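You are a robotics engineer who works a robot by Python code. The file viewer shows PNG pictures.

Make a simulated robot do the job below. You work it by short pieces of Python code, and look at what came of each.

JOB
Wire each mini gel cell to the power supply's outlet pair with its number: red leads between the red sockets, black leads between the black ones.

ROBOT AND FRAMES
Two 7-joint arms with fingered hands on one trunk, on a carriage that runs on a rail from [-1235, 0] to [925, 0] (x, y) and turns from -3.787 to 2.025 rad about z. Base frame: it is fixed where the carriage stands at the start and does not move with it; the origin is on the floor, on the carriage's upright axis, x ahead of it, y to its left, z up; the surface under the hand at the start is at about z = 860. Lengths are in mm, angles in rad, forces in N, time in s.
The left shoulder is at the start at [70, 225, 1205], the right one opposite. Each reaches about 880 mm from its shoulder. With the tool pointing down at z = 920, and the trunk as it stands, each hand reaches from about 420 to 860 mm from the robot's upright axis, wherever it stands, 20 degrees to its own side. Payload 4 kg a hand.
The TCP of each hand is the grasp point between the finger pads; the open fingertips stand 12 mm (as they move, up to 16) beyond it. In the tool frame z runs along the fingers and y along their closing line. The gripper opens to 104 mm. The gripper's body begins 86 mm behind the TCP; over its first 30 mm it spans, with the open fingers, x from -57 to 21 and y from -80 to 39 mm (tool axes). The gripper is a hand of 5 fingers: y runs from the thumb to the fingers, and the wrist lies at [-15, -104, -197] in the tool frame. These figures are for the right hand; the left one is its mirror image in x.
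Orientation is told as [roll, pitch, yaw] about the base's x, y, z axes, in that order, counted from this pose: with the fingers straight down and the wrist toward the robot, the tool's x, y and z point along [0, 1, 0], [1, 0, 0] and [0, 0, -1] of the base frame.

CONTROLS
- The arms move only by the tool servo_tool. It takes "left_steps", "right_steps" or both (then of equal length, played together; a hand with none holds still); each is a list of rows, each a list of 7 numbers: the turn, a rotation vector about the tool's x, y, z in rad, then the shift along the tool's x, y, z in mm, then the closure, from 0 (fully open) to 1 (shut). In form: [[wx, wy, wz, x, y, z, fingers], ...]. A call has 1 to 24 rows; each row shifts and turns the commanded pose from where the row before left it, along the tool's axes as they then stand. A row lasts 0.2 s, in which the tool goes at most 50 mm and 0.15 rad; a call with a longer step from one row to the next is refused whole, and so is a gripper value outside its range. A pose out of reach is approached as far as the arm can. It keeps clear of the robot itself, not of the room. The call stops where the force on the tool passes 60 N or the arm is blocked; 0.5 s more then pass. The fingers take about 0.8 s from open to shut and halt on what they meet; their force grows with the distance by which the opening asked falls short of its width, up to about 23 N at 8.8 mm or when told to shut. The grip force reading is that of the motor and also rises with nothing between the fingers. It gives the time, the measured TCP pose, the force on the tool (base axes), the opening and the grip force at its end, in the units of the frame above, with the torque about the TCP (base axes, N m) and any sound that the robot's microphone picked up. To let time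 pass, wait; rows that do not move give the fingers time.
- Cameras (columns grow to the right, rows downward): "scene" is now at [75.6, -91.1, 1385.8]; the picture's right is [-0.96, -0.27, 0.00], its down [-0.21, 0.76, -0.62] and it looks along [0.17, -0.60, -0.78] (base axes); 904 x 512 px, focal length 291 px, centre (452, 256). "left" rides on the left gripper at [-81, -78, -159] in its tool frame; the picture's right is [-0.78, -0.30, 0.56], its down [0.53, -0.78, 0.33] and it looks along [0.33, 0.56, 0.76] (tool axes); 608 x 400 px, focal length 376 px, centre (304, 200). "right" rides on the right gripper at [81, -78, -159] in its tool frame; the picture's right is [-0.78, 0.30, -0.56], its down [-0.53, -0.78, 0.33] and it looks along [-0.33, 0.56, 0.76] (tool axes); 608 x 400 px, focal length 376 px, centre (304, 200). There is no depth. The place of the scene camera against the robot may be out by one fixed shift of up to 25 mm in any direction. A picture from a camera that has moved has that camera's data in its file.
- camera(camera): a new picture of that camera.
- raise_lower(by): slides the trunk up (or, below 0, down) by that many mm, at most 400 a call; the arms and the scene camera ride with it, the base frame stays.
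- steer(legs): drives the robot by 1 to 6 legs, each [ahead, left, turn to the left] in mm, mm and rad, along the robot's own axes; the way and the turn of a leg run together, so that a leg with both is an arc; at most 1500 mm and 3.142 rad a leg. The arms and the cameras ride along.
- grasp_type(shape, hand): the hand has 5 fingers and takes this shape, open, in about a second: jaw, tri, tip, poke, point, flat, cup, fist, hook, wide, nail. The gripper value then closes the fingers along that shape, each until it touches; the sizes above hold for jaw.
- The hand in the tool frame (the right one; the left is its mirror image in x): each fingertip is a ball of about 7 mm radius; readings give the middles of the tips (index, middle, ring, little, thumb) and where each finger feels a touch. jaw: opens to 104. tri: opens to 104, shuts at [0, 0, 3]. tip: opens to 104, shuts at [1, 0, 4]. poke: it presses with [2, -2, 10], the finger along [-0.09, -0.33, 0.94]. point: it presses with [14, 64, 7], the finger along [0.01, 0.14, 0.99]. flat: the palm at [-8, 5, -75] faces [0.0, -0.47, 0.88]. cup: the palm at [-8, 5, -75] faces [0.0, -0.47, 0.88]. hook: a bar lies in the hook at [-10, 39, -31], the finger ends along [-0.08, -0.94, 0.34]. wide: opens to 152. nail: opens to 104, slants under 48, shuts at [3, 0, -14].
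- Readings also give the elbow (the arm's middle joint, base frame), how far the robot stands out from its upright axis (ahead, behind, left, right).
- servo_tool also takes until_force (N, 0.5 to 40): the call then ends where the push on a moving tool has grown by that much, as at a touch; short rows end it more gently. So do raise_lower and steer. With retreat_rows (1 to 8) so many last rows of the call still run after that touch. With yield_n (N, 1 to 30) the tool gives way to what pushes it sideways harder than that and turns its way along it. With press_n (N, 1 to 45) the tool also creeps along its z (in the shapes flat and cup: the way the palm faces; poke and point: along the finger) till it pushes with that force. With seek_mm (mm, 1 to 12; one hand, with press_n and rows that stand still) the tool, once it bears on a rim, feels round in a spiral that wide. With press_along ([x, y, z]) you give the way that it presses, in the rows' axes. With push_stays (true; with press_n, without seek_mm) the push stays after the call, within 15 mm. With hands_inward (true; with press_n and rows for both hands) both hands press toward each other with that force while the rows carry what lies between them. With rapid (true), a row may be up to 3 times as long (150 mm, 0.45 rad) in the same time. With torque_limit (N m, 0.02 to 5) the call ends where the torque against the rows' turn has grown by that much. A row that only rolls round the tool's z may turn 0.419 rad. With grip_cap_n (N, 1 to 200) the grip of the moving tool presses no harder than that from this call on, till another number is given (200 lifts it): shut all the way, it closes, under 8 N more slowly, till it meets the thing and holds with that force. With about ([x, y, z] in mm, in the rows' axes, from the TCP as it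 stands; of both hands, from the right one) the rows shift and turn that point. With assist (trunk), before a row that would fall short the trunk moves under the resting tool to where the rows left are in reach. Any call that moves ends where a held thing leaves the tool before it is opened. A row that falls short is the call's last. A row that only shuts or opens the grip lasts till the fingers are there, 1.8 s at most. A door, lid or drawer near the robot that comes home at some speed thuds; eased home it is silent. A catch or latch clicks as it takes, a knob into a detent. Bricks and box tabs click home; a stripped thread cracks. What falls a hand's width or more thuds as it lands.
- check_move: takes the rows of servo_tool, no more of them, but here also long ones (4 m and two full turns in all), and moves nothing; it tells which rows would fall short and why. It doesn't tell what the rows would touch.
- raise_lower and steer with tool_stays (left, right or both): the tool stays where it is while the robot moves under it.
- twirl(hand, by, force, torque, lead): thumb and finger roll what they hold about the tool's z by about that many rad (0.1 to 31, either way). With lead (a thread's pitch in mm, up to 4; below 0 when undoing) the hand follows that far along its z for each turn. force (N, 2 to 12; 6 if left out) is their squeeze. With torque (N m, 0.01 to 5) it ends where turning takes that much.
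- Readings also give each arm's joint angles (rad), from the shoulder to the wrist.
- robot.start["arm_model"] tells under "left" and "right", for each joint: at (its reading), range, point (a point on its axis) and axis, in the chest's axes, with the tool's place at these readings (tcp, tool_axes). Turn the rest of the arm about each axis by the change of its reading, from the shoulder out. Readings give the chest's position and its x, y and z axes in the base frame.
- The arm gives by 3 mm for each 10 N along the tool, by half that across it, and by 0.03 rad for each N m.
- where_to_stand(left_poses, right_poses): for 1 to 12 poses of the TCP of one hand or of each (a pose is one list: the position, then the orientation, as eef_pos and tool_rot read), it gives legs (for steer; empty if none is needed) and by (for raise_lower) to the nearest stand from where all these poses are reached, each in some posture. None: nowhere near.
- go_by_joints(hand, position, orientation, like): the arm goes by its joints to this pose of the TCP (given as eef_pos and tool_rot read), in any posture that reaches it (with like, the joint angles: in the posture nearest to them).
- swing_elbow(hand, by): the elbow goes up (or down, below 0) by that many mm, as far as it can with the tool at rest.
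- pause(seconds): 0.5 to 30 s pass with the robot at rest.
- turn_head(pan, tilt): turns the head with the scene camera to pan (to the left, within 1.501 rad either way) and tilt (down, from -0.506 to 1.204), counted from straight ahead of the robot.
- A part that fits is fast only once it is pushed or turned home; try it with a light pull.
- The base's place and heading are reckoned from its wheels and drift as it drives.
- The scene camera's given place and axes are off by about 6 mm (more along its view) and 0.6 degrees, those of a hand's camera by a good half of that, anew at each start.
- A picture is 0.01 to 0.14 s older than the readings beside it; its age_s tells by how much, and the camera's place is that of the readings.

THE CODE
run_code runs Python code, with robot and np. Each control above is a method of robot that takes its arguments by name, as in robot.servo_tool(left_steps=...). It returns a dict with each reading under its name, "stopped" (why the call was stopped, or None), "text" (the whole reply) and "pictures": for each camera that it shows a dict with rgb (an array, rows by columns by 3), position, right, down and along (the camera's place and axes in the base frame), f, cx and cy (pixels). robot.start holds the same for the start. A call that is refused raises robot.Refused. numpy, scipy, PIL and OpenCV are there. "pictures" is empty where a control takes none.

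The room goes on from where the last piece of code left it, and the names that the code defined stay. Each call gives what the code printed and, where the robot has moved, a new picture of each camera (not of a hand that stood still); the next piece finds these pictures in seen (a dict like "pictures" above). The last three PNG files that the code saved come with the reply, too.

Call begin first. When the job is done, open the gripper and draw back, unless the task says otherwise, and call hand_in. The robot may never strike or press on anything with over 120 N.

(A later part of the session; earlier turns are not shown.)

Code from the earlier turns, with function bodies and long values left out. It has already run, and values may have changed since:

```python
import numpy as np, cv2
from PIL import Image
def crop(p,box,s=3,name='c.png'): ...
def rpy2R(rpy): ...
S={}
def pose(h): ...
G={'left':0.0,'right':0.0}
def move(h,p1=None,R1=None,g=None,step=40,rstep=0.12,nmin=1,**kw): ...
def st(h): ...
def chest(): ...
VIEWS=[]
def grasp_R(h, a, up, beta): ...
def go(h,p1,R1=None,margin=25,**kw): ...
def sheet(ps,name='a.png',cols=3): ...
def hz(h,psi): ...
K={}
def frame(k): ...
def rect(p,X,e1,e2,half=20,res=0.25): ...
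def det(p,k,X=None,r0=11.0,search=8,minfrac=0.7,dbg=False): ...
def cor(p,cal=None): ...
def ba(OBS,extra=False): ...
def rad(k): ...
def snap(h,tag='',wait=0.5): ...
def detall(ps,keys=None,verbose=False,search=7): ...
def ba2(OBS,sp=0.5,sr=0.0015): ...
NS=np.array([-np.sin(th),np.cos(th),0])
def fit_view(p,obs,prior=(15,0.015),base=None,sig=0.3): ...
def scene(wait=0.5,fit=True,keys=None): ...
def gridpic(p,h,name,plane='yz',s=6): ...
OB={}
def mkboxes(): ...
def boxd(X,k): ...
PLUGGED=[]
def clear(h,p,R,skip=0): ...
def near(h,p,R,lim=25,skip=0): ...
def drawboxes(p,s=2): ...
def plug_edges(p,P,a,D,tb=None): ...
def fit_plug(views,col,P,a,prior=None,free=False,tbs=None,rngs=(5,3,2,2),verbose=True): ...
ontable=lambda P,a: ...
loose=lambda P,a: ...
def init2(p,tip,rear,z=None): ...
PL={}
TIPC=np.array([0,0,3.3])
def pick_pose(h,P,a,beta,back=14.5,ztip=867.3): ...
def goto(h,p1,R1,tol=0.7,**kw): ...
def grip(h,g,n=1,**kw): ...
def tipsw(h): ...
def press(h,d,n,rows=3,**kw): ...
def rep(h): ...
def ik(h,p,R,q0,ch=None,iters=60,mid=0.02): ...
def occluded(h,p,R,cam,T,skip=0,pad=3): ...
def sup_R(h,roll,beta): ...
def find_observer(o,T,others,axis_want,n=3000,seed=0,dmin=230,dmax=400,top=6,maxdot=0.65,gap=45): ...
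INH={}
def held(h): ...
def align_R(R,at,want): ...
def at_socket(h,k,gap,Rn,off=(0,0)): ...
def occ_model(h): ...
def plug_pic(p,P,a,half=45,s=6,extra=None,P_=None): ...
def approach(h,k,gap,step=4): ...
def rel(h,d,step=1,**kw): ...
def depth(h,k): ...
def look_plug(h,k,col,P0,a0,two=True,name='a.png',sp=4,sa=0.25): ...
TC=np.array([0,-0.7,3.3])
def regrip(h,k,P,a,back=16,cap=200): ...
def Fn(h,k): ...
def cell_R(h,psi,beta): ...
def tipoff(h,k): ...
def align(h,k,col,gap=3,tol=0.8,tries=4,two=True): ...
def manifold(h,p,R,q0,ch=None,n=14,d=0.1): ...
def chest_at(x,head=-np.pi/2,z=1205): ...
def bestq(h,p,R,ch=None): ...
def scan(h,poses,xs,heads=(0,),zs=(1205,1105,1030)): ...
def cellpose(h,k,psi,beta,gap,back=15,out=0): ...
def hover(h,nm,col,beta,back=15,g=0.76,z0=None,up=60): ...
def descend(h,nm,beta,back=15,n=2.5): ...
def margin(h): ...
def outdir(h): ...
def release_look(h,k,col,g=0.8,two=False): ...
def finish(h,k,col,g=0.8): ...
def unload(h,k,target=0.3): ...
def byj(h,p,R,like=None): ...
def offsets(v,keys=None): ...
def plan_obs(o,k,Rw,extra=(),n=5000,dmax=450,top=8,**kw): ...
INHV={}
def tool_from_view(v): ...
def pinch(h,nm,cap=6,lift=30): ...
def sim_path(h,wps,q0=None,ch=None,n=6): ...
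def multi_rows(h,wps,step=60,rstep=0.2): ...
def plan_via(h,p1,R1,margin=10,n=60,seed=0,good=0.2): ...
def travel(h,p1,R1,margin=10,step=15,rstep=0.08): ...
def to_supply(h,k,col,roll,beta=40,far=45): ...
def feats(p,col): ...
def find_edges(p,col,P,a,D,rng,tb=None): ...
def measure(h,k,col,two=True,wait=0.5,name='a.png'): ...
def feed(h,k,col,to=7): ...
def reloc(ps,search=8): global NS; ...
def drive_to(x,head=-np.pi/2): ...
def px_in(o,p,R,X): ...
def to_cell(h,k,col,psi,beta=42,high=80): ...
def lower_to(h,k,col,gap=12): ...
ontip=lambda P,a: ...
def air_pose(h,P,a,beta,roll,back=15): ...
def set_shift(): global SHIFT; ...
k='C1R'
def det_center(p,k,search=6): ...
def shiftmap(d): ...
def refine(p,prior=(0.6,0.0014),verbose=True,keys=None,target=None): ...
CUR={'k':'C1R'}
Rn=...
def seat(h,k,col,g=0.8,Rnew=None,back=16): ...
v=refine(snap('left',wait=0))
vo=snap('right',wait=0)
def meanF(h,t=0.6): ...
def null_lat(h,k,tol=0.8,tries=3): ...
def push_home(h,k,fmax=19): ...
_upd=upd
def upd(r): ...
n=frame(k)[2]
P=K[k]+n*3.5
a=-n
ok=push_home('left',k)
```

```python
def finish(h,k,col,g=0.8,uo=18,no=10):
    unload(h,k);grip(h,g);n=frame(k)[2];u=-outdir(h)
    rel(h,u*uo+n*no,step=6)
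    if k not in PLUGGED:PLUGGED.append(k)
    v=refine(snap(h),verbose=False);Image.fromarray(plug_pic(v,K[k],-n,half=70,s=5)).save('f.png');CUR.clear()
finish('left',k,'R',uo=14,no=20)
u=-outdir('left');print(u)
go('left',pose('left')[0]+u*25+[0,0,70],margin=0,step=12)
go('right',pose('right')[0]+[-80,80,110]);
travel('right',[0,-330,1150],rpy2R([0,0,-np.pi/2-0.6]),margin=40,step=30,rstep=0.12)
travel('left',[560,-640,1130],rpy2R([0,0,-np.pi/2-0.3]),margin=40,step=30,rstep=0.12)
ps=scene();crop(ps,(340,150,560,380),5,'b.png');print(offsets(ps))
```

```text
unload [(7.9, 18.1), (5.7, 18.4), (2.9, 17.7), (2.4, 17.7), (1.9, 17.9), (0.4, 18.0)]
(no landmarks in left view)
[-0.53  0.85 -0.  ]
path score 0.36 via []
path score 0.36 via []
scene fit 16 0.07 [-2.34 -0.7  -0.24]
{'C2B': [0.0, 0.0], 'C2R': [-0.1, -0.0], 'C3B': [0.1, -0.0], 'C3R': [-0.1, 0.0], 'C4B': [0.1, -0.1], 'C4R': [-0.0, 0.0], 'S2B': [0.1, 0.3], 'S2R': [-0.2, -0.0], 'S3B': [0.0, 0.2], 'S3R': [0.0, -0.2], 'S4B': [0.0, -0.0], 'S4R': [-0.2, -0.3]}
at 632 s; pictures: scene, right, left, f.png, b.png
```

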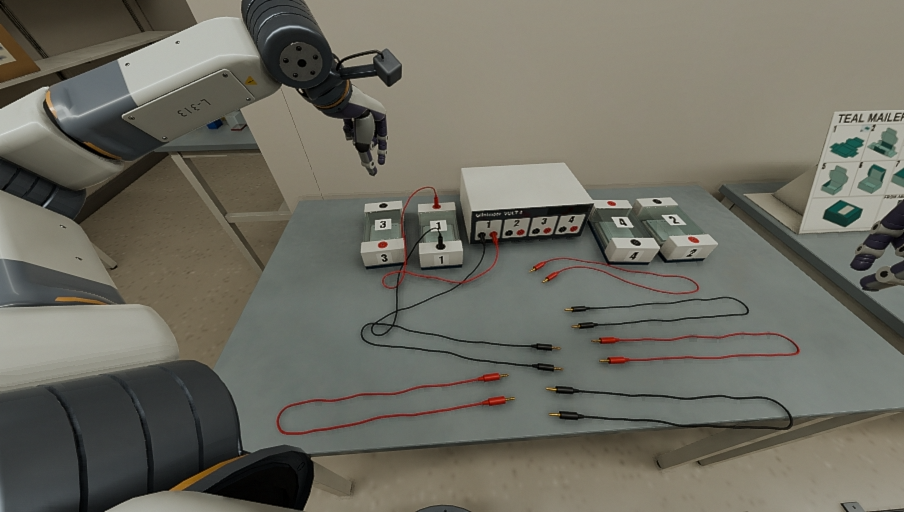

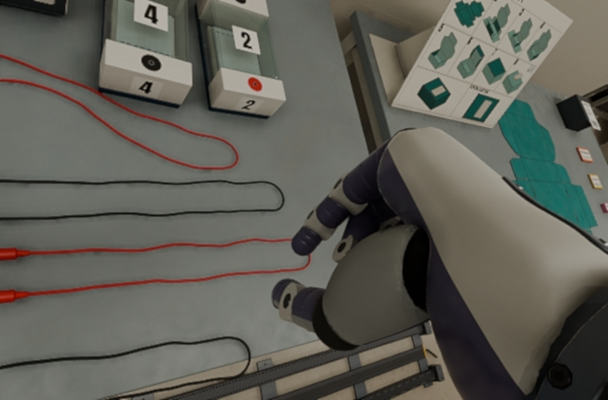

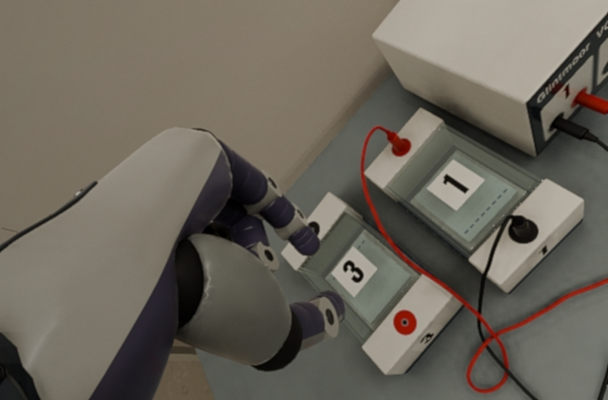

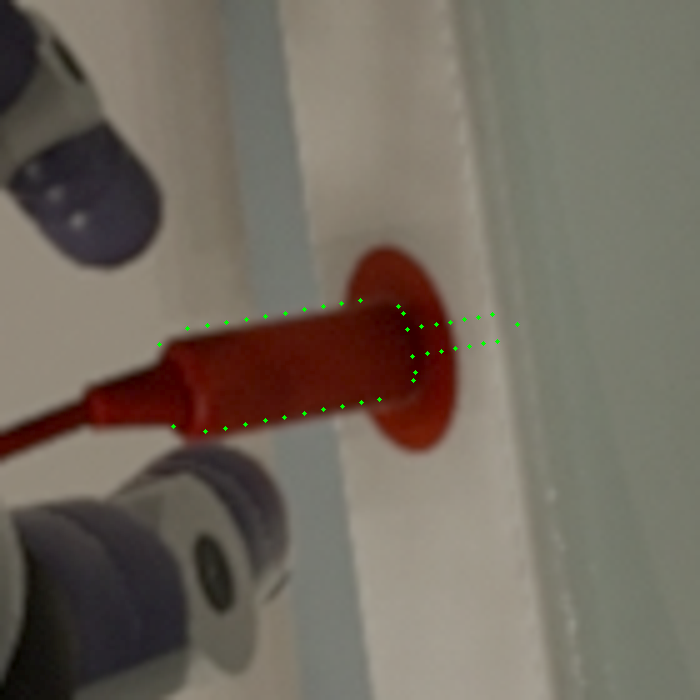

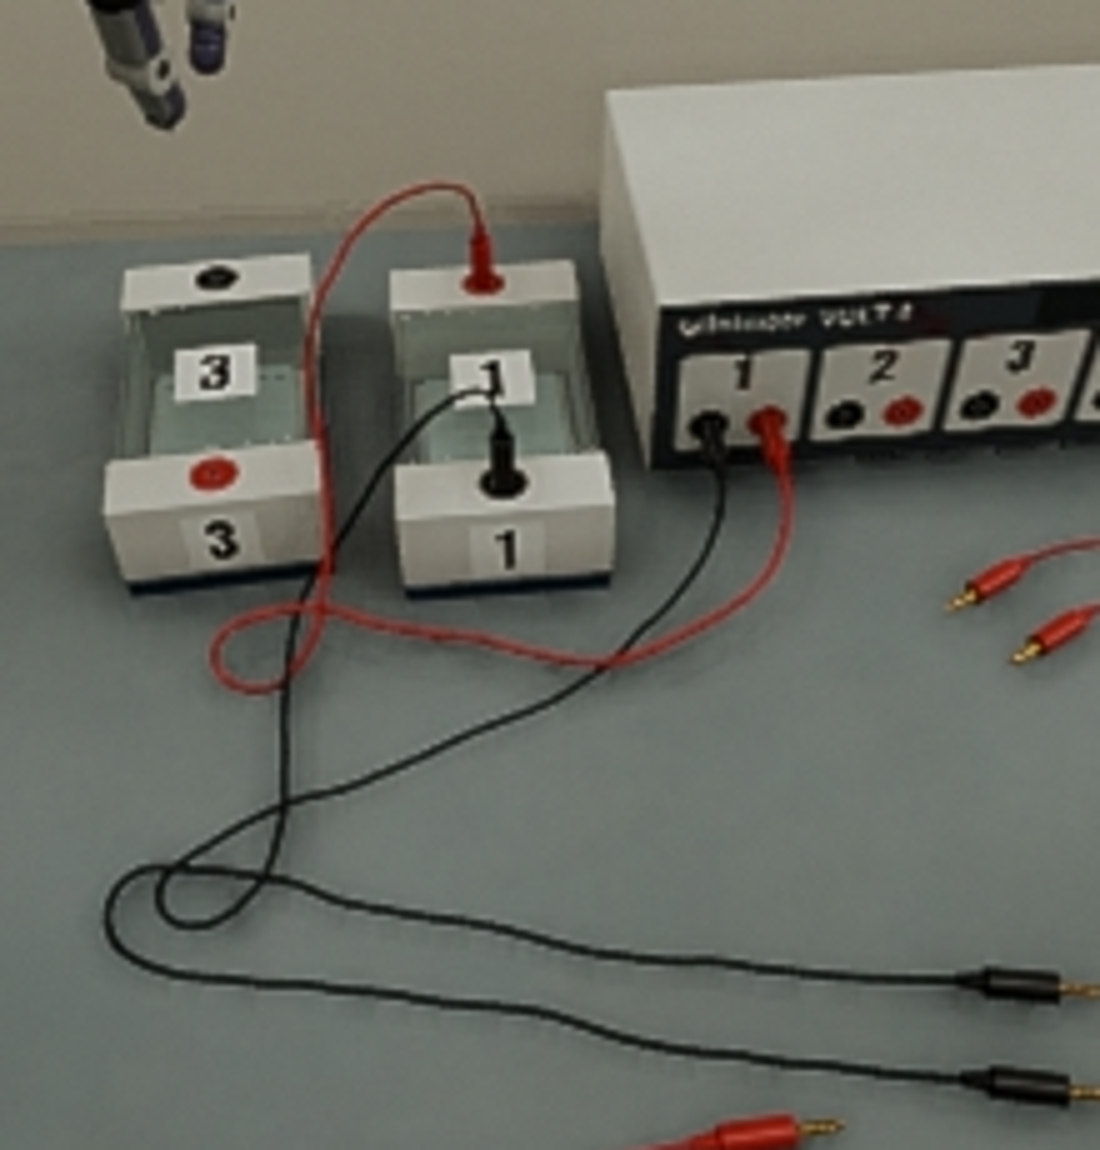

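```python
def rough(p,tip,rear,col):
    P,a=init2(p,tip,rear);return fit_plug([p],col,P,a,ontable,rngs=(2.5,2,1.5))
PL['a']=rough(ps,(528.5,272.5),(544,264),'R');PL['b']=rough(ps,(541.5,283.5),(556,273.5),'R')
sheet([plug_pic(ps,*PL[n_],half=20,s=12) for n_ in 'ab'],cols=2)
for n_ in 'ab':
    for b in (30,40):print(n_,b,near('right',*pick_pose('right',*PL[n_],b,ztip=870),skip=2))
R=sup_R('right',10,40)
poses=[pick_pose('right',*PL['a'],40,ztip=870),(K['S2R']+NS*25,R),pick_pose('right',*PL['b'],42,ztip=870),cellpose('right','C2R',20,42,10)]
scan('right',poses,(50,150,250,350,420),zs=(1205,1130))
```

```text
plug [ 225.66 -608.03  865.8 ] [ 0.85  0.53 -0.  ] edges 43 / 43 med 0.36 px 
plug [ 204.87 -573.75  865.8 ] [ 0.85  0.53 -0.  ] edges 43 / 43 med 0.27 px 
a 30 {'supply': (16, 22), 'table': (15, 7)}
a 40 {'supply': (13, 22), 'table': (13, 7)}
b 30 {'table': (15, 7)}
b 40 {'c4': (24, 26), 'table': (13, 7)}
   z 1205 dh 0 [' 0.10 -1.00  0.22  0.34', ' 0.01  0.08  0.07  0.21', '-1.00  0.40 -1.00  0.12', '-1.00  0.46 -1.00  0.13', '-1.00  0.42 -1.00  0.19']
   z 1130 dh 0 [' 0.27 -1.00  0.39  0.44', ' 0.16  0.12  0.22  0.35', ' 0.01  0.37  0.03  0.29', '-1.00  0.39 -1.00  0.20', '-1.00  0.42 -1.00  0.03']
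at 632 s; pictures: a.png
```

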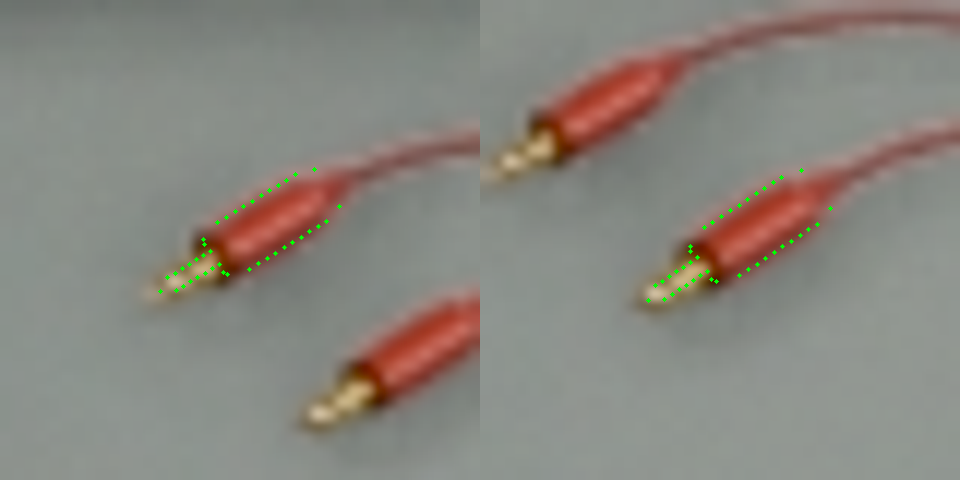

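```python
scan('right',poses,(100,180,260,340),heads=(0.2,0.4,0.6),zs=(1205,1130,1060))
```

```text
z 1205 dh 0.2 [' 0.25  0.23  0.32  0.19', ' 0.08  0.37  0.10  0.09', '-1.00  0.37 -1.00  0.05', '-1.00  0.38 -1.00  0.08']
   z 1205 dh 0.4 [' 0.39  0.31  0.47  0.09', ' 0.14  0.31  0.13  0.02', '-1.00  0.35 -1.00  0.01', '-1.00  0.37 -1.00  0.04']
   z 1205 dh 0.6 [' 0.49  0.30  0.25  0.01', ' 0.13  0.29  0.12 -1.00', '-1.00  0.29 -1.00 -1.00', '-1.00  0.32 -1.00 -1.00']
   z 1130 dh 0.2 [' 0.40  0.27  0.47  0.33', ' 0.22  0.30  0.23  0.25', ' 0.04  0.31  0.03  0.23', '-1.00  0.31 -1.00  0.11']
   z 1130 dh 0.4 [' 0.53  0.30  0.60  0.24', ' 0.25  0.30  0.24  0.19', ' 0.01  0.29  0.01  0.22', '-1.00  0.29 -1.00  0.21']
   z 1130 dh 0.6 [' 0.60  0.24  0.58  0.18', ' 0.19  0.22  0.13  0.19', '-1.00  0.20 -1.00  0.21', '-1.00  0.21 -1.00  0.22']
   z 1060 dh 0.2 [' 0.48  0.26  0.56  0.44', ' 0.31  0.31  0.34  0.34', ' 0.12  0.32  0.11  0.13', ' 0.01  0.32  0.01 -1.00']
   z 1060 dh 0.4 [' 0.60  0.26  0.66  0.30', ' 0.36  0.26  0.35  0.20', ' 0.09  0.24  0.04  0.03', '-1.00  0.22 -1.00  0.40']
   z 1060 dh 0.6 [' 0.65  0.20  0.52  0.18', ' 0.33  0.17  0.30  0.22', ' 0.03  0.13  0.01  0.31', '-1.00  0.11 -1.00  0.20']
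at 632 s; pictures: none, as the robot has not moved
```

```python
def park(z=1190):
    c,C=chest();hd=S['robot x, y, heading'][2]
    for h,s in (('left',1),('right',-1)):
        p,R=pose(h);tgt=c+C@np.array([500,s*280,0]);tgt[2]=z
        if p[2]<1080:go(h,[p[0],p[1],1090],margin=0)
        travel(h,tgt,rpy2R([0,0,hd]),margin=40,step=35,rstep=0.13)
def stand(x,dh,z):
    drive_to(x,-np.pi/2+dh)
    dz=z-S['chest position'][2]
    if abs(dz)>15:
        r=upd(robot.raise_lower(by=float(dz),tool_stays='both'));print('trunk',r['stopped'],S['chest position'])
    upd(robot.turn_head(pan=float(-dh*0.8),tilt=0.8))
park(1150);stand(120,0.3,1130);st('left');st('right')
travel('right',[120,-520,1040],grasp_R('right',[0.9,0.4,0],[0,0,1],np.radians(15)),margin=40,step=30,rstep=0.12)
a_=snap('right');b_=snap('left',wait=0);reloc([a_,b_],search=10);ps=scene()
pl=refine(a_)
for n_ in 'ab':PL[n_]=fit_plug([pl],'R',*PL[n_],ontable,rngs=(6,3,2,2))
sheet([plug_pic(pl,*PL[n_]) for n_ in 'ab'],cols=2)
```

```text
path score 0.36 via []
path score 0.36 via []
drive None [129.1, -1.3, -1.258]
trunk None [126.3, -0.7, 1131.2]
left [542.2, -388.4, 1151.2] [0.0, 0.003, -1.262] F [0.0, -0.1, 0.7] w 22.8 gf 0.1 q [2.388, 1.107, -1.843, 1.979, -1.546, 1.433, -2.279] elb [681.8, -23.1, 1249.7]
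right [12.6, -561.8, 1148.4] [0.002, -0.004, -1.255] F [0.8, -0.7, 0.5] w 16.8 gf 0.1 q [2.107, 1.129, -1.513, 1.979, -1.628, 1.546, -2.292] elb [-307.2, -357.8, 1215.8]
path score 0.36 via []
reloc 6 [ 0.19  2.   -3.15] rms 0.07
reloc 6 [-0.    0.01 -0.09] rms 0.07
scene fit 15 0.09 [-1.44  1.82 -1.36]
view 128 ['S2B', 'S2R', 'S3B', 'S3R'] d [ 0.51 -0.15 -0.08  0.39  1.16  0.3 ] 0.02
plug [ 228.83 -604.05  865.82] [0.85 0.52 0.  ] edges 43 / 43 med 0.19 px 
plug [ 208.01 -569.82  865.79] [0.85 0.52 0.  ] edges 43 / 43 med 0.13 px
at 647 s; pictures: scene, right, left, a.png
```

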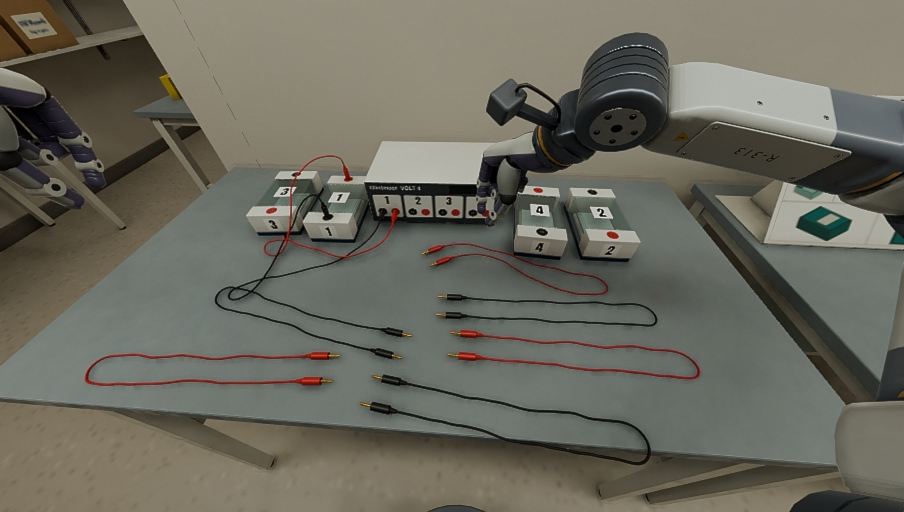

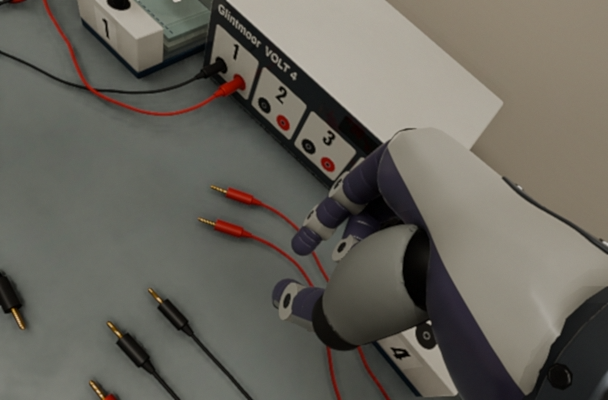

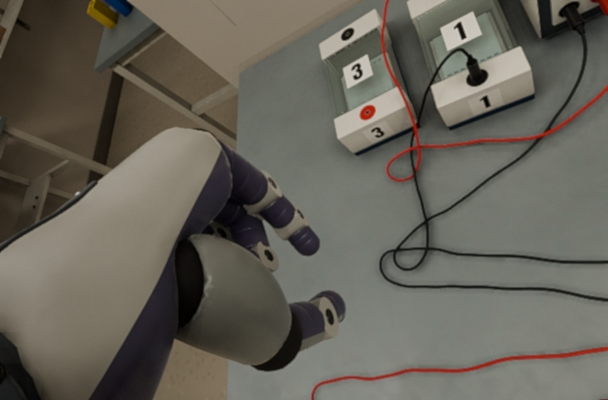

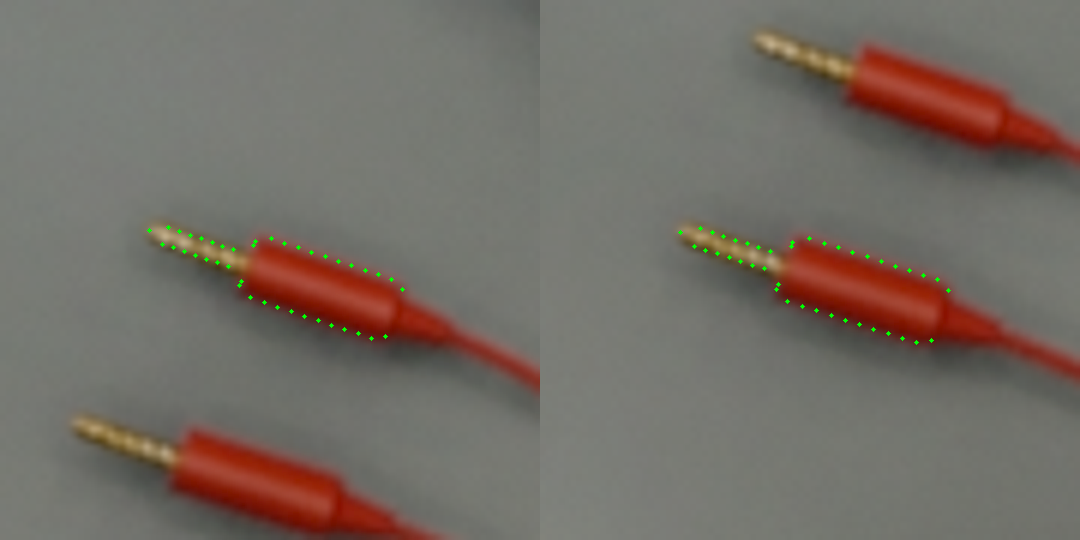

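```python
ARCS={}
def arcs(on):
    for kk in [x for x in OB if x.startswith('arc')]:OB.pop(kk)
    if on:
        for kk in PLUGGED:
            if kk[0]=='C':OB['arc'+kk]=(np.r_[K[kk][:2],955],np.eye(3),np.array([45,45,35]))
_fo=find_observer
def find_observer(*a,**kw):
    arcs(True)
    try:return _fo(*a,**kw)
    finally:arcs(False)
k='C2R';Rw=cell_R('right',25,42)
print(near('right',*cellpose('right',k,25,42,0),lim=60,skip=2),bestq('right',*cellpose('right',k,25,42,5))[:2])
obs=plan_obs('left',k,Rw,n=6000,dmax=600,maxdot=0.7)
```

```text
{'c2': (15, 2), 'c4': (43, 5)} (np.float64(0.20522091895039019), array([ 1.84,  1.33, -2.03,  2.2 , -2.66,  1.42, -2.51]))
[6000 4948 2509  559  559    0]
0 417 [  28.23 -607.27 1041.57] [-1.77  1.28 -2.02] v [-0.83  0.21 -0.52] vn -0.52 [370.29 173.31] [ 1.55 -0.16 -1.55  0.74 -0.66  1.13 -1.6 ] 0.25 every row is in reach
 (-12, 'other')
1 424 [  36.07 -620.87 1042.95] [-1.45  1.26 -1.71] v [-0.8   0.23 -0.55] vn -0.55 [377.8  198.79] [ 1.59 -0.2  -1.56  0.64 -0.72  1.18 -1.62] 0.2 every row is in reach
 (-6, 'other')
2 450 [  39.2  -539.35 1020.72] [-1.85  0.57 -2.41] v [-0.9   0.04 -0.44] vn -0.44 [286.85  83.25] [ 1.26 -0.06 -1.35  0.88 -0.54  1.13 -2.48] 0.34 every row is in reach
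 (-9, 'other')
3 454 [  64.06 -571.82  982.3 ] [-1.71  1.06 -2.04] v [-0.92  0.09 -0.39] vn -0.39 [427.95 166.26] [ 1.4   0.05 -1.53  1.04 -0.73  0.95 -1.85] 0.45 every row is in reach
 (4, 'other')
4 472 [  44.04 -523.1   994.74] [-1.61  0.62 -2.21] v [-0.88 -0.05 -0.46] vn -0.46 [345.71  79.  ] [ 1.29  0.05 -1.41  1.12 -0.73  0.96 -2.35] 0.45 every row is in reach
 (-9, 'other')
5 472 [  26.6  -597.78 1024.18] [-1.28  0.51 -1.55] v [-0.78 -0.09 -0.62] vn -0.62 [373.8  258.36] [ 1.57  0.06 -1.63  1.33 -1.34  0.46 -1.53] 0.46 every row is in reach
 (-21, 'other')
6 473 [  18.23 -593.55 1001.63] [-0.86 -0.05 -1.82] v [-0.7  -0.26 -0.66] vn -0.66 [423.09 219.84] [ 1.58  0.01 -1.64  1.28 -1.42  0.46 -2.22] 0.41 every row is in reach
 (-28, 'other')
7 485 [ 119.74 -586.6  1030.03] [0.6  1.29 0.41] v [-0.87  0.19 -0.46] vn -0.46 [521.1  252.48] [ 1.7  -0.09 -1.69  0.72 -0.68  1.49 -1.23] 0.31 every row is in reach
 (13, 'other')
at 647 s; pictures: scene
```

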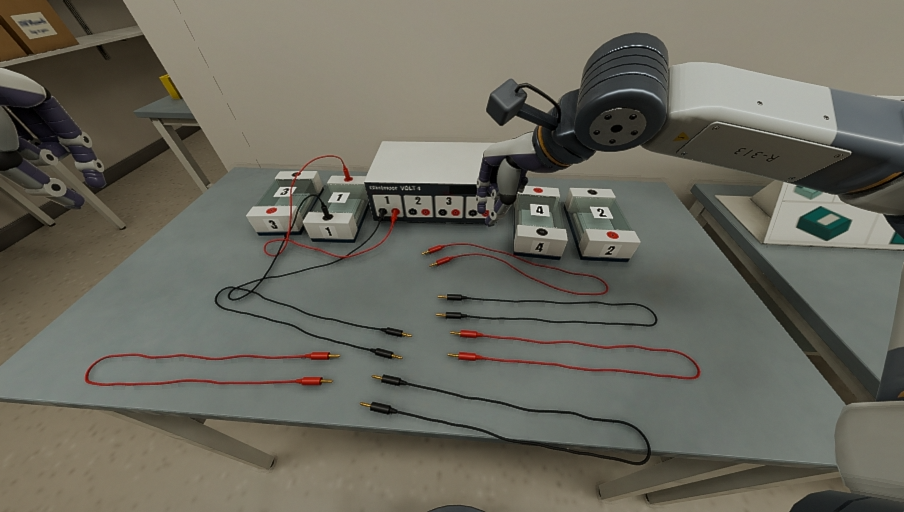

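```python
o7=obs[7];OBSP=(o7[1],o7[2])
travel('left',o7[1]+[290,0,30],o7[2],margin=40,step=30,rstep=0.12);st('left')
def pinch(h,nm,cap=3,lift=30,n=5):
    INHV[h]=None
    press(h,[0,0,-1],n,rows=5)
    G[h]=1.0
    press(h,[0,0,-1],n,rows=5,grip_cap_n=cap);rep(h)
    p,R=pose(h);P,a=PL[nm];Pt=R.T@(P-p);at=R.T@a
    t=S.get(h+'_touch')
    if t and t[0] and t[4]:
        Pt[1]=(t[0][1]+t[4][1])/2;at[1]=0;at/=np.linalg.norm(at)
    INH[h]=(Pt,at);print('in hand',Pt,at,'out',round(outoff(Pt,at),1))
    move(h,p+[0,0,lift],step=5);rep(h)
    t=S.get(h+'_touch');return bool(t and t[0] and t[4])
def outoff(Pt,at):
    v=np.array([0,0,1.]);v=v-at*(v@at);v[1]=0;v/=np.linalg.norm(v);return (Pt-TC)@v
if hover('right','b','R',42) is not None:
    descend('right','b',42)
    if pinch('right','b'):
        measure('right','C2R','R');print('out',outoff(*INHV['right']));rep('right')
```

```text
NO PATH 0 (-1, 0)
left [542.2, -388.4, 1151.2] [0.0, 0.003, -1.262] F [-0.6, 0.2, 0.1] w 22.8 gf 0.1 q [2.388, 1.107, -1.843, 1.979, -1.546, 1.433, -2.279] elb [681.8, -23.1, 1249.7]
clear {'c4': (21, 26), 'table': (13, 7)}
view 131 ['S2B', 'S2R', 'S4B'] d [ 0.11  0.42 -0.21 -0.4   0.22  0.29] 0.03
plug [ 208.24 -569.84  865.79] [ 0.86  0.52 -0.  ] edges 31 / 43 med 0.11 px 
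right p [193.5, -579.9, 872.6] F [-0.3, 0.1, 3.9] w 24.2 gf 0.0 tips [0.8, 18.8, 3.1] [1.0, -20.3, 2.6] touch [None, None, None, None, [-4.9, -22.2, 12.2]]
want [ 193.52 -578.74  872.44]
right p [193.0, -580.8, 870.0] F [-0.3, 0.3, 5.1] w 18.9 gf 3.4 tips [1.4, 11.5, 2.9] [1.9, -13.3, 2.1] touch [[-3.3, 12.2, 9.2], None, None, None, [-3.7, -12.9, 9.4]]
in hand [11.19 -0.35 15.58] [0.75 0.   0.66] out 1.7
STOP stopped in row 4 (right hand): the held thing left the tool; the commanded pose is now the measured one
right p [193.8, -579.7, 878.2] F [-0.6, -0.9, 0.1] w 5.0 gf 0.1 tips [1.2, 7.4, 4.4] [0.0, -10.6, 3.2] touch [[-2.0, 3.5, 8.0], None, None, None, [-2.1, -5.1, 7.1]]
plug [ 207.54 -572.1   875.42] [0.86 0.45 0.23] edges 7 / 90 med 0.21 px 
in hand [10.73  1.28 13.07] [0.88 0.06 0.47] | tip off [369.74  57.64] gap -40.3 tilt deg [49.49 25.73]
out 3.5513551043744496
right p [193.5, -579.7, 877.8] F [0.4, 1.0, 2.3] w 0.0 gf 3.0 tips [1.6, 1.1, 2.8] [0.0, -10.6, 3.2] touch [[0.2, -2.8, 5.5], None, None, None, [-2.1, -6.5, 6.7]]
at 662 s; pictures: scene, right, h.png, a.png
```

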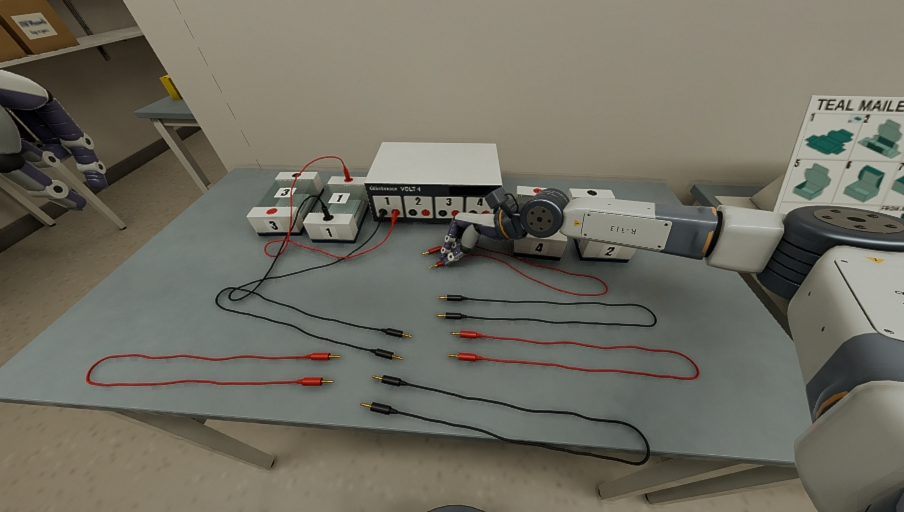

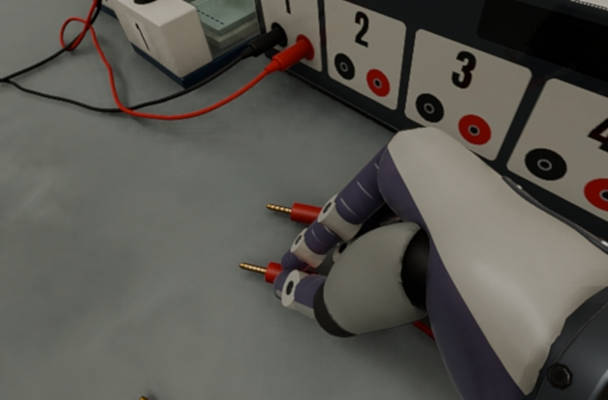

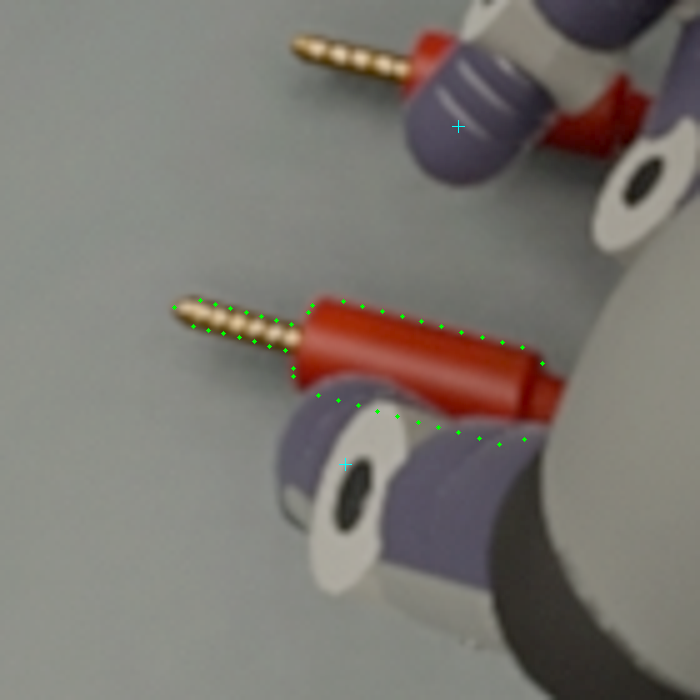

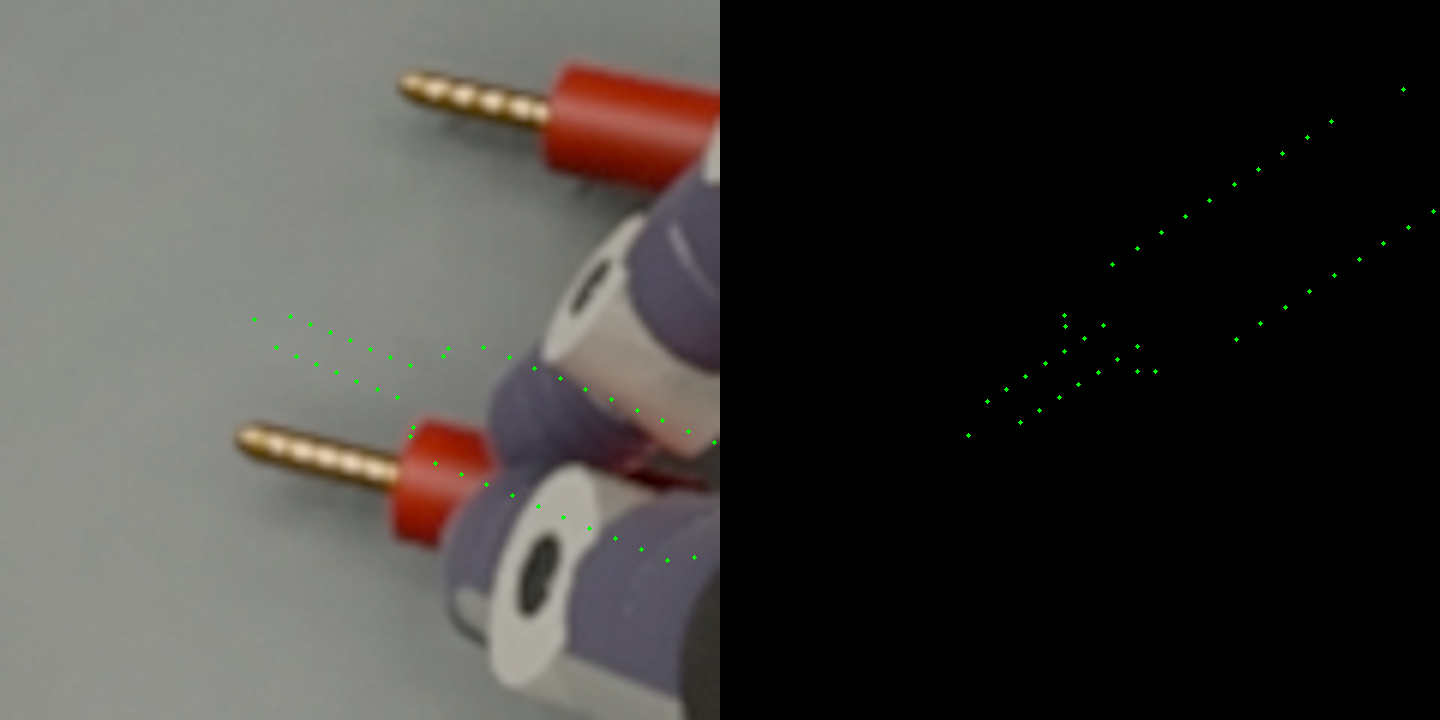

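```python
grip('right',0.76,grip_cap_n=6);rel('right',[0,0,30],step=8)
p,R=pose('right');go('right',[270,-520,p[2]],margin=5)
for g in (0.76,0.82,0.86,0.9):
    grip('right',g);p,R=pose('right');move('right',[270,-520,876],step=8)
    press('right',[0,0,-1],3,rows=12);print(g,end=' ');rep('right')
    rel('right',[0,0,8],step=4)
grip('right',0.76);move('right',[270,-520,876],step=8);press('right',[0,0,-1],3,rows=12);rep('right')
for g in (0.8,0.84,0.88):
    G['right']=g;press('right',[0,0,-1],3,rows=4);press('right',[0,0,-1],3,rows=8);print('sliding',g,end=' ');rep('right')
rel('right',[0,0,40],step=8);grip('right',0.76)
```

```text
0.76 right p [270.2, -522.5, 871.9] F [-0.4, -0.4, 2.8] w 24.4 gf 0.0 tips [0.4, 18.5, 4.0] [-0.3, -19.9, 2.6] touch [[-5.4, 20.1, 11.1], None, None, None, [-5.1, -22.2, 10.8]]
0.82 right p [269.6, -519.9, 870.9] F [0.9, 0.8, 2.5] w 18.1 gf 0.1 tips [0.9, 16.9, 3.9] [-0.1, -17.2, 2.8] touch [None, None, None, None, [-5.2, -19.0, 11.5]]
0.86 right p [269.7, -519.5, 871.7] F [-0.4, -0.2, 4.8] w 13.6 gf 0.0 tips [-0.1, 14.0, 4.5] [0.6, -15.2, 2.9] touch [None, None, None, None, [-4.9, -17.8, 12.2]]
0.9 right p [271.4, -518.3, 873.9] F [-0.1, -0.6, 3.2] w 10.8 gf 0.1 tips [1.1, 12.9, 3.8] [-0.4, -13.9, 3.6] touch [None, None, None, None, [-6.1, -15.0, 11.8]]
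right p [269.3, -520.5, 871.6] F [-0.8, 0.4, 2.7] w 26.0 gf 0.0 tips [0.1, 20.3, 4.4] [0.4, -19.6, 3.2] touch [None, None, None, None, [-4.6, -21.4, 11.1]]
sliding 0.8 right p [271.2, -518.8, 872.4] F [-0.7, 1.5, 3.6] w 21.2 gf 0.1 tips [0.4, 17.0, 4.4] [-0.4, -19.2, 2.7] touch [None, None, None, None, [-6.0, -20.2, 11.1]]
sliding 0.84 right p [269.7, -520.6, 872.6] F [-0.3, -0.5, 4.1] w 16.3 gf 0.1 tips [0.8, 15.0, 4.2] [-0.4, -16.5, 3.6] touch [None, None, None, None, [-5.8, -18.6, 11.3]]
sliding 0.88 right p [270.6, -519.5, 872.5] F [0.3, 1.0, 3.1] w 13.5 gf 0.0 tips [0.1, 12.5, 4.4] [-0.6, -14.7, 2.4] touch [None, None, None, None, [-6.9, -16.2, 11.3]]
at 704 s; pictures: scene, right
```

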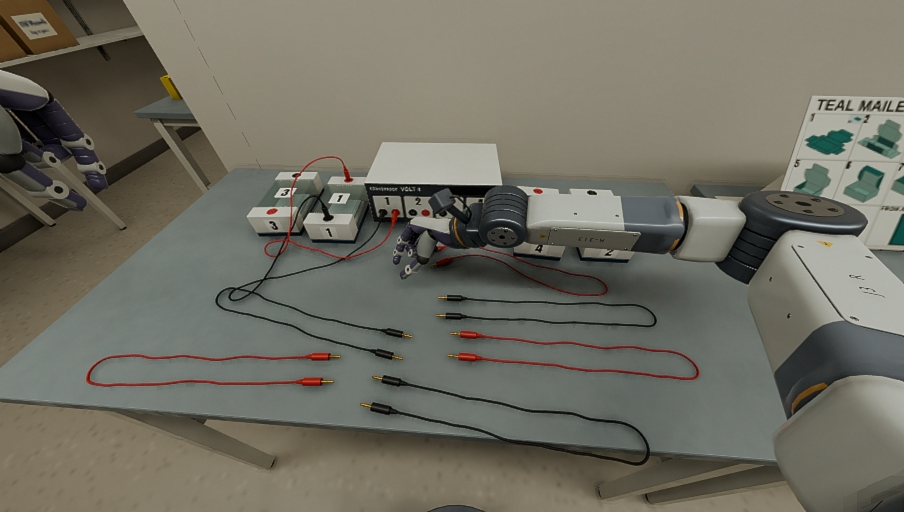

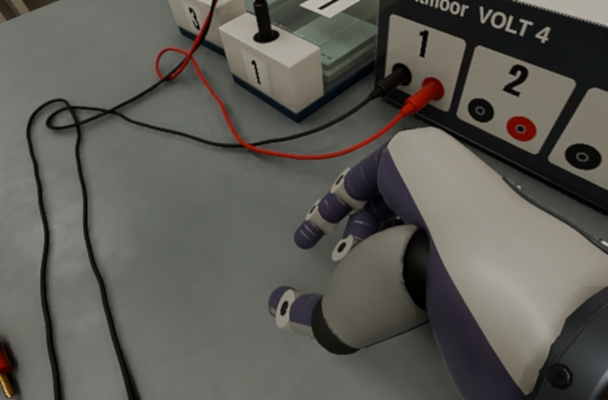

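```python
print(TC,OB)
s=snap('scene');r_=snap('right',wait=0)
Image.fromarray(s['rgb']).resize((1808,1024),Image.BICUBIC).save('s.png');crop(r_,(0,0,608,400),2,'r.png')
st('right');st('left')
```

```text
[ 0.  -0.7  3.3] {'c1': (array([ 454.42, -717.47,  890.  ]), array([[ 1.  , -0.04,  0.  ],
       [ 0.04,  1.  ,  0.  ],
       [-0.  ,  0.  ,  1.  ]]), array([51, 96, 30])), 'c2': (array([-146.66, -699.24,  890.  ]), array([[-1., -0.,  0.],
       [ 0., -1.,  0.],
       [ 0.,  0.,  1.]]), array([51, 96, 30])), 'c3': (array([ 594.02, -731.93,  890.  ]), array([[-1.  ,  0.09,  0.  ],
       [-0.09, -1.  ,  0.  ],
       [ 0.  ,  0.  ,  1.  ]]), array([51, 96, 30])), 'c4': (array([ -11.65, -699.04,  890.  ]), array([[ 1.  ,  0.08,  0.  ],
       [-0.08,  1.  ,  0.  ],
       [ 0.  ,  0.  ,  1.  ]]), array([51, 96, 30])), 'supply': (array([ 230.89, -799.14,  917.  ]), array([[ 1.  , -0.04,  0.  ],
       [ 0.04,  1.  ,  0.  ],
       [-0.  ,  0.  ,  1.  ]]), array([151, 100,  57])), 'table': (array([ 228., -610.,  430.]), array([[1., 0., 0.],
       [0., 1., 0.],
       [0., 0., 1.]]), array([655, 352, 430])), 'wall': (array([    0., -1965.,  1000.]), array([[1., 0., 0.],
       [0., 1., 0.],
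       [0., 0., 1.]]), array([3000, 1000, 1000]))}
right [270.6, -519.8, 912.4] [0.724, 0.0, -1.025] F [0.3, -0.5, 0.3] w 22.1 gf 0.0 q [1.372, 0.822, -1.581, 1.923, -1.99, 0.559, -1.874] elb [-217.1, -439.1, 1084.2]
left [543.1, -388.1, 1152.3] [0.0, 0.003, -1.262] F [-0.3, -0.6, -0.1] w 22.8 gf 0.0 q [2.384, 1.11, -1.845, 1.984, -1.55, 1.429, -2.278] elb [680.2, -25.2, 1251.9]
at 705 s; pictures: scene, s.png, r.png
```

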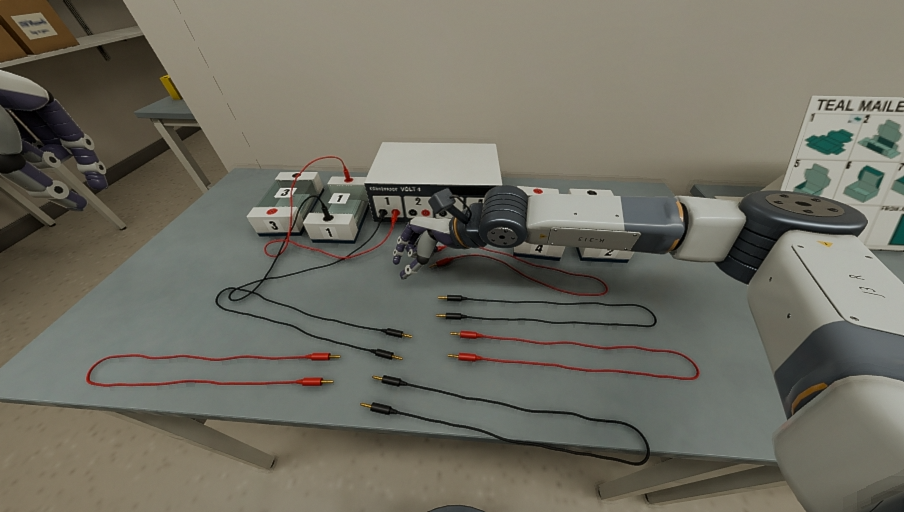

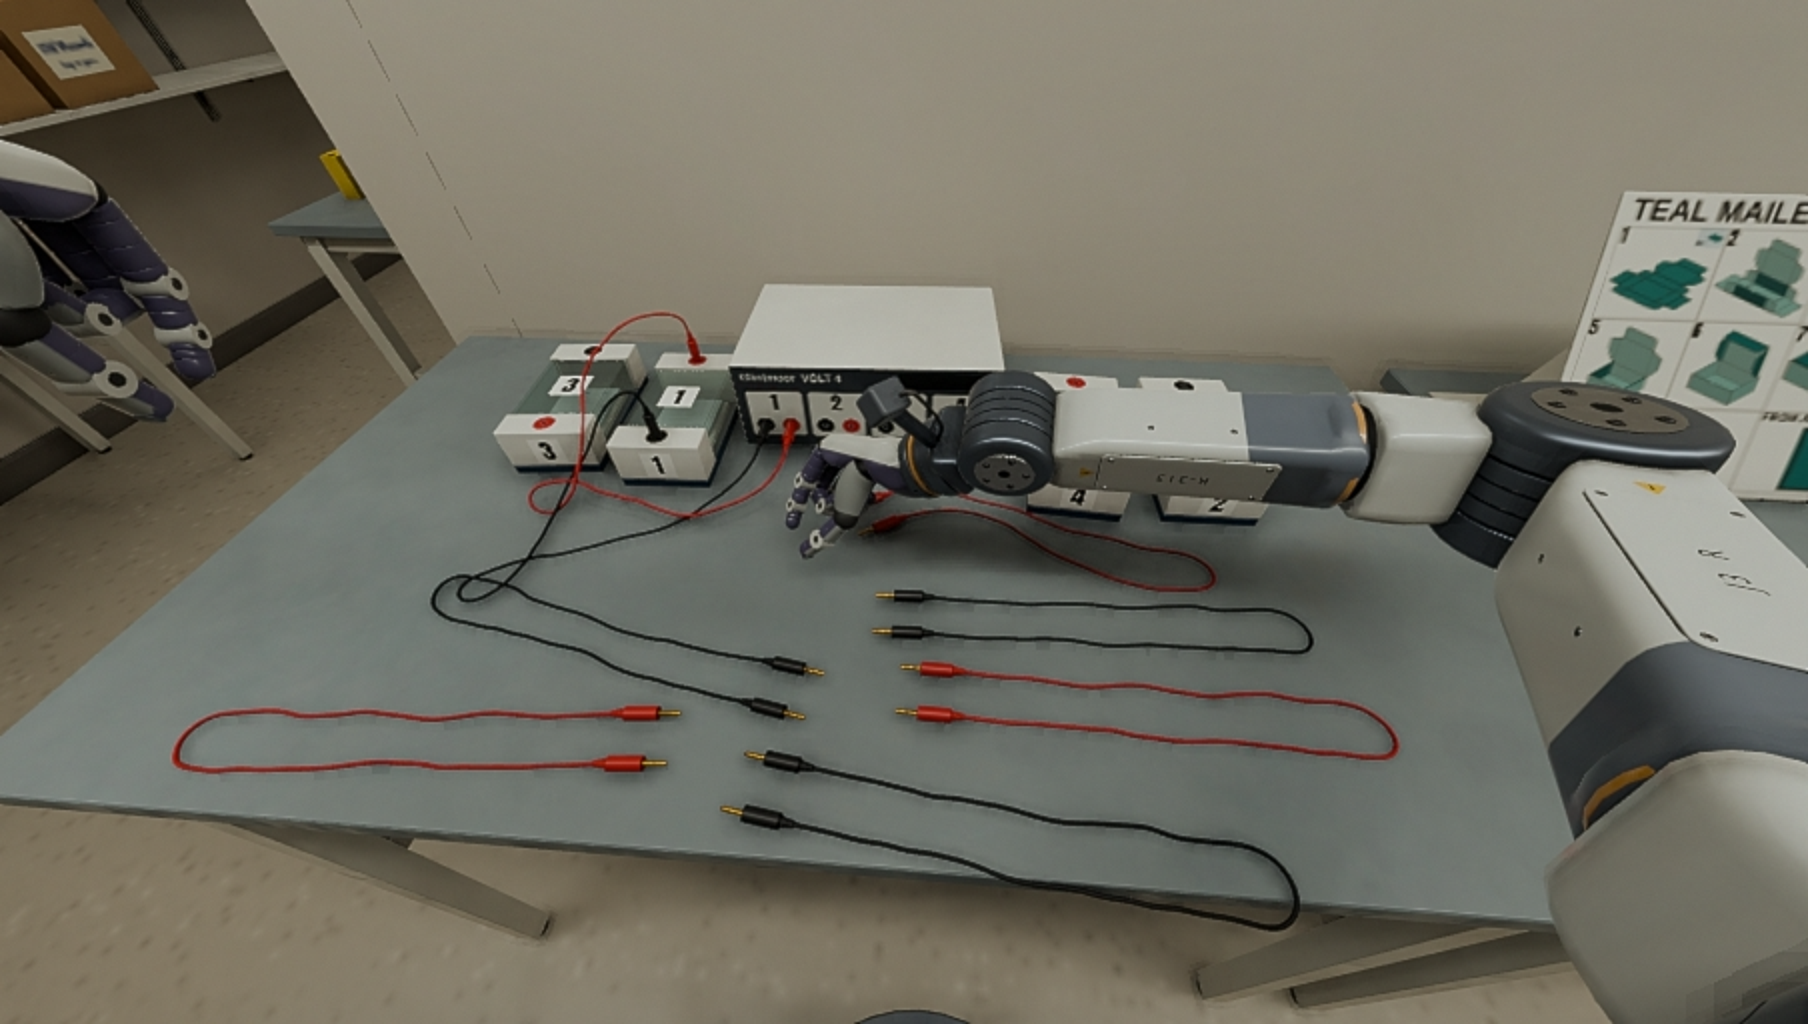

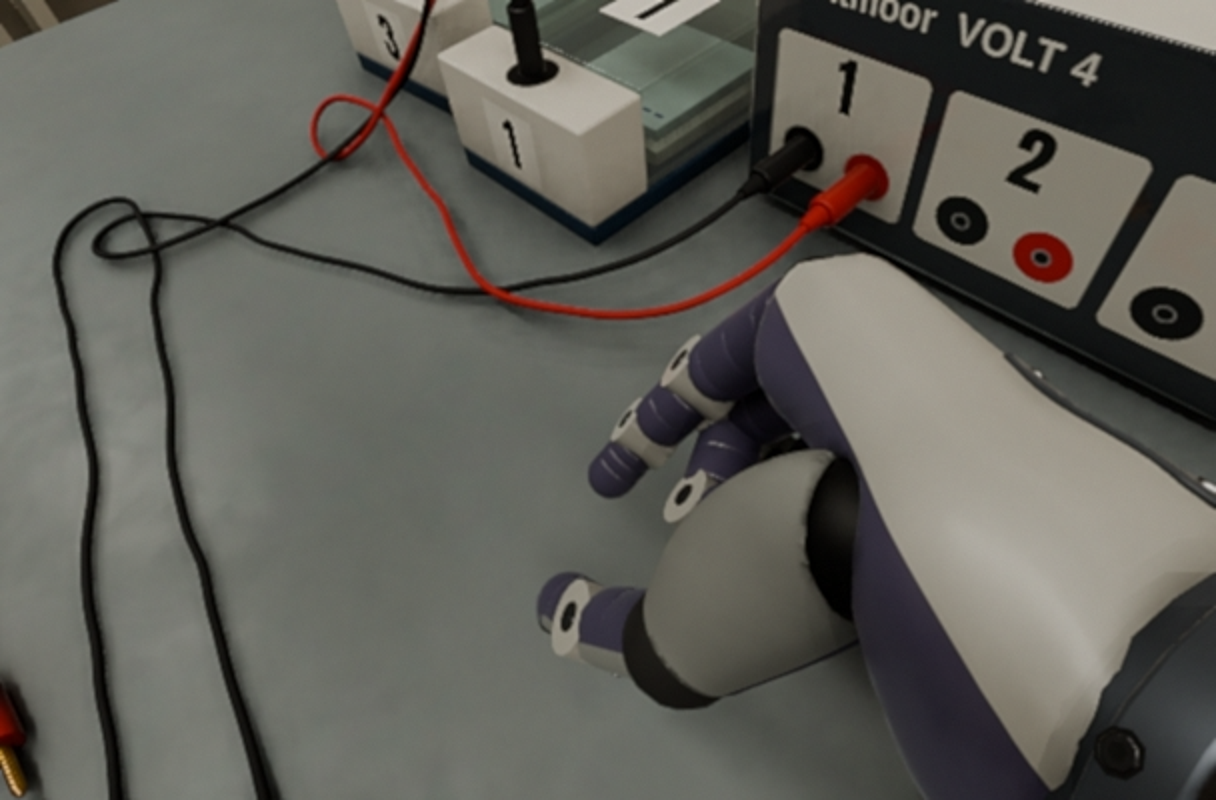

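```python
print([ (v['id'],v['h'],v['tag']) for v in VIEWS if v['tag']][:40])
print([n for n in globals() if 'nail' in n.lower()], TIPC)
h='right'
p,R=pose(h);go(h,p+[0,0,50],R,margin=5)
upd(robot.grasp_type(shape='nail',hand=h));G[h]=0.0
ims=[]
for g in (0.55,0.7,0.8,0.9):
    grip(h,g);upd(robot.pause(seconds=0.5));print(g,S[h+'_gripper_width'],S[h+'_fingertips'])
    ims.append(snap(h,wait=0)['rgb'][120:400,200:500])
sheet([np.array(Image.fromarray(i).resize((600,560),Image.BICUBIC)) for i in ims],'a.png',cols=2)
```

```text
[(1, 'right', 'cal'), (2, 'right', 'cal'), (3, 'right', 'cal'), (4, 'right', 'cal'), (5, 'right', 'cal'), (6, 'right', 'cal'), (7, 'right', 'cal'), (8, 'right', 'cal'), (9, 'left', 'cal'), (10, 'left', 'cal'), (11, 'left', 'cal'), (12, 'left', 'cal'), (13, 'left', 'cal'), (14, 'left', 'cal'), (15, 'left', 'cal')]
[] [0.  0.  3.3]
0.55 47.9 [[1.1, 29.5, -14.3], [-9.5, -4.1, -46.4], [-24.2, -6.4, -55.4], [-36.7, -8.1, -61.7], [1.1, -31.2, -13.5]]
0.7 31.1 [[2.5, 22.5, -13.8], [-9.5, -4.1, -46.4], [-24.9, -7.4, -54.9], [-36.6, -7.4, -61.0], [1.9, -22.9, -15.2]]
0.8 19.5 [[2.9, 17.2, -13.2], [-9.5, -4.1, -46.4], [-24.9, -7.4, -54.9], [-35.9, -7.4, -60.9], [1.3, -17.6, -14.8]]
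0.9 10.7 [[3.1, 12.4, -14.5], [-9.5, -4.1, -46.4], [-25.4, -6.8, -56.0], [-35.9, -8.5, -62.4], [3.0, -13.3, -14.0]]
at 714 s; pictures: scene, right, a.png
```

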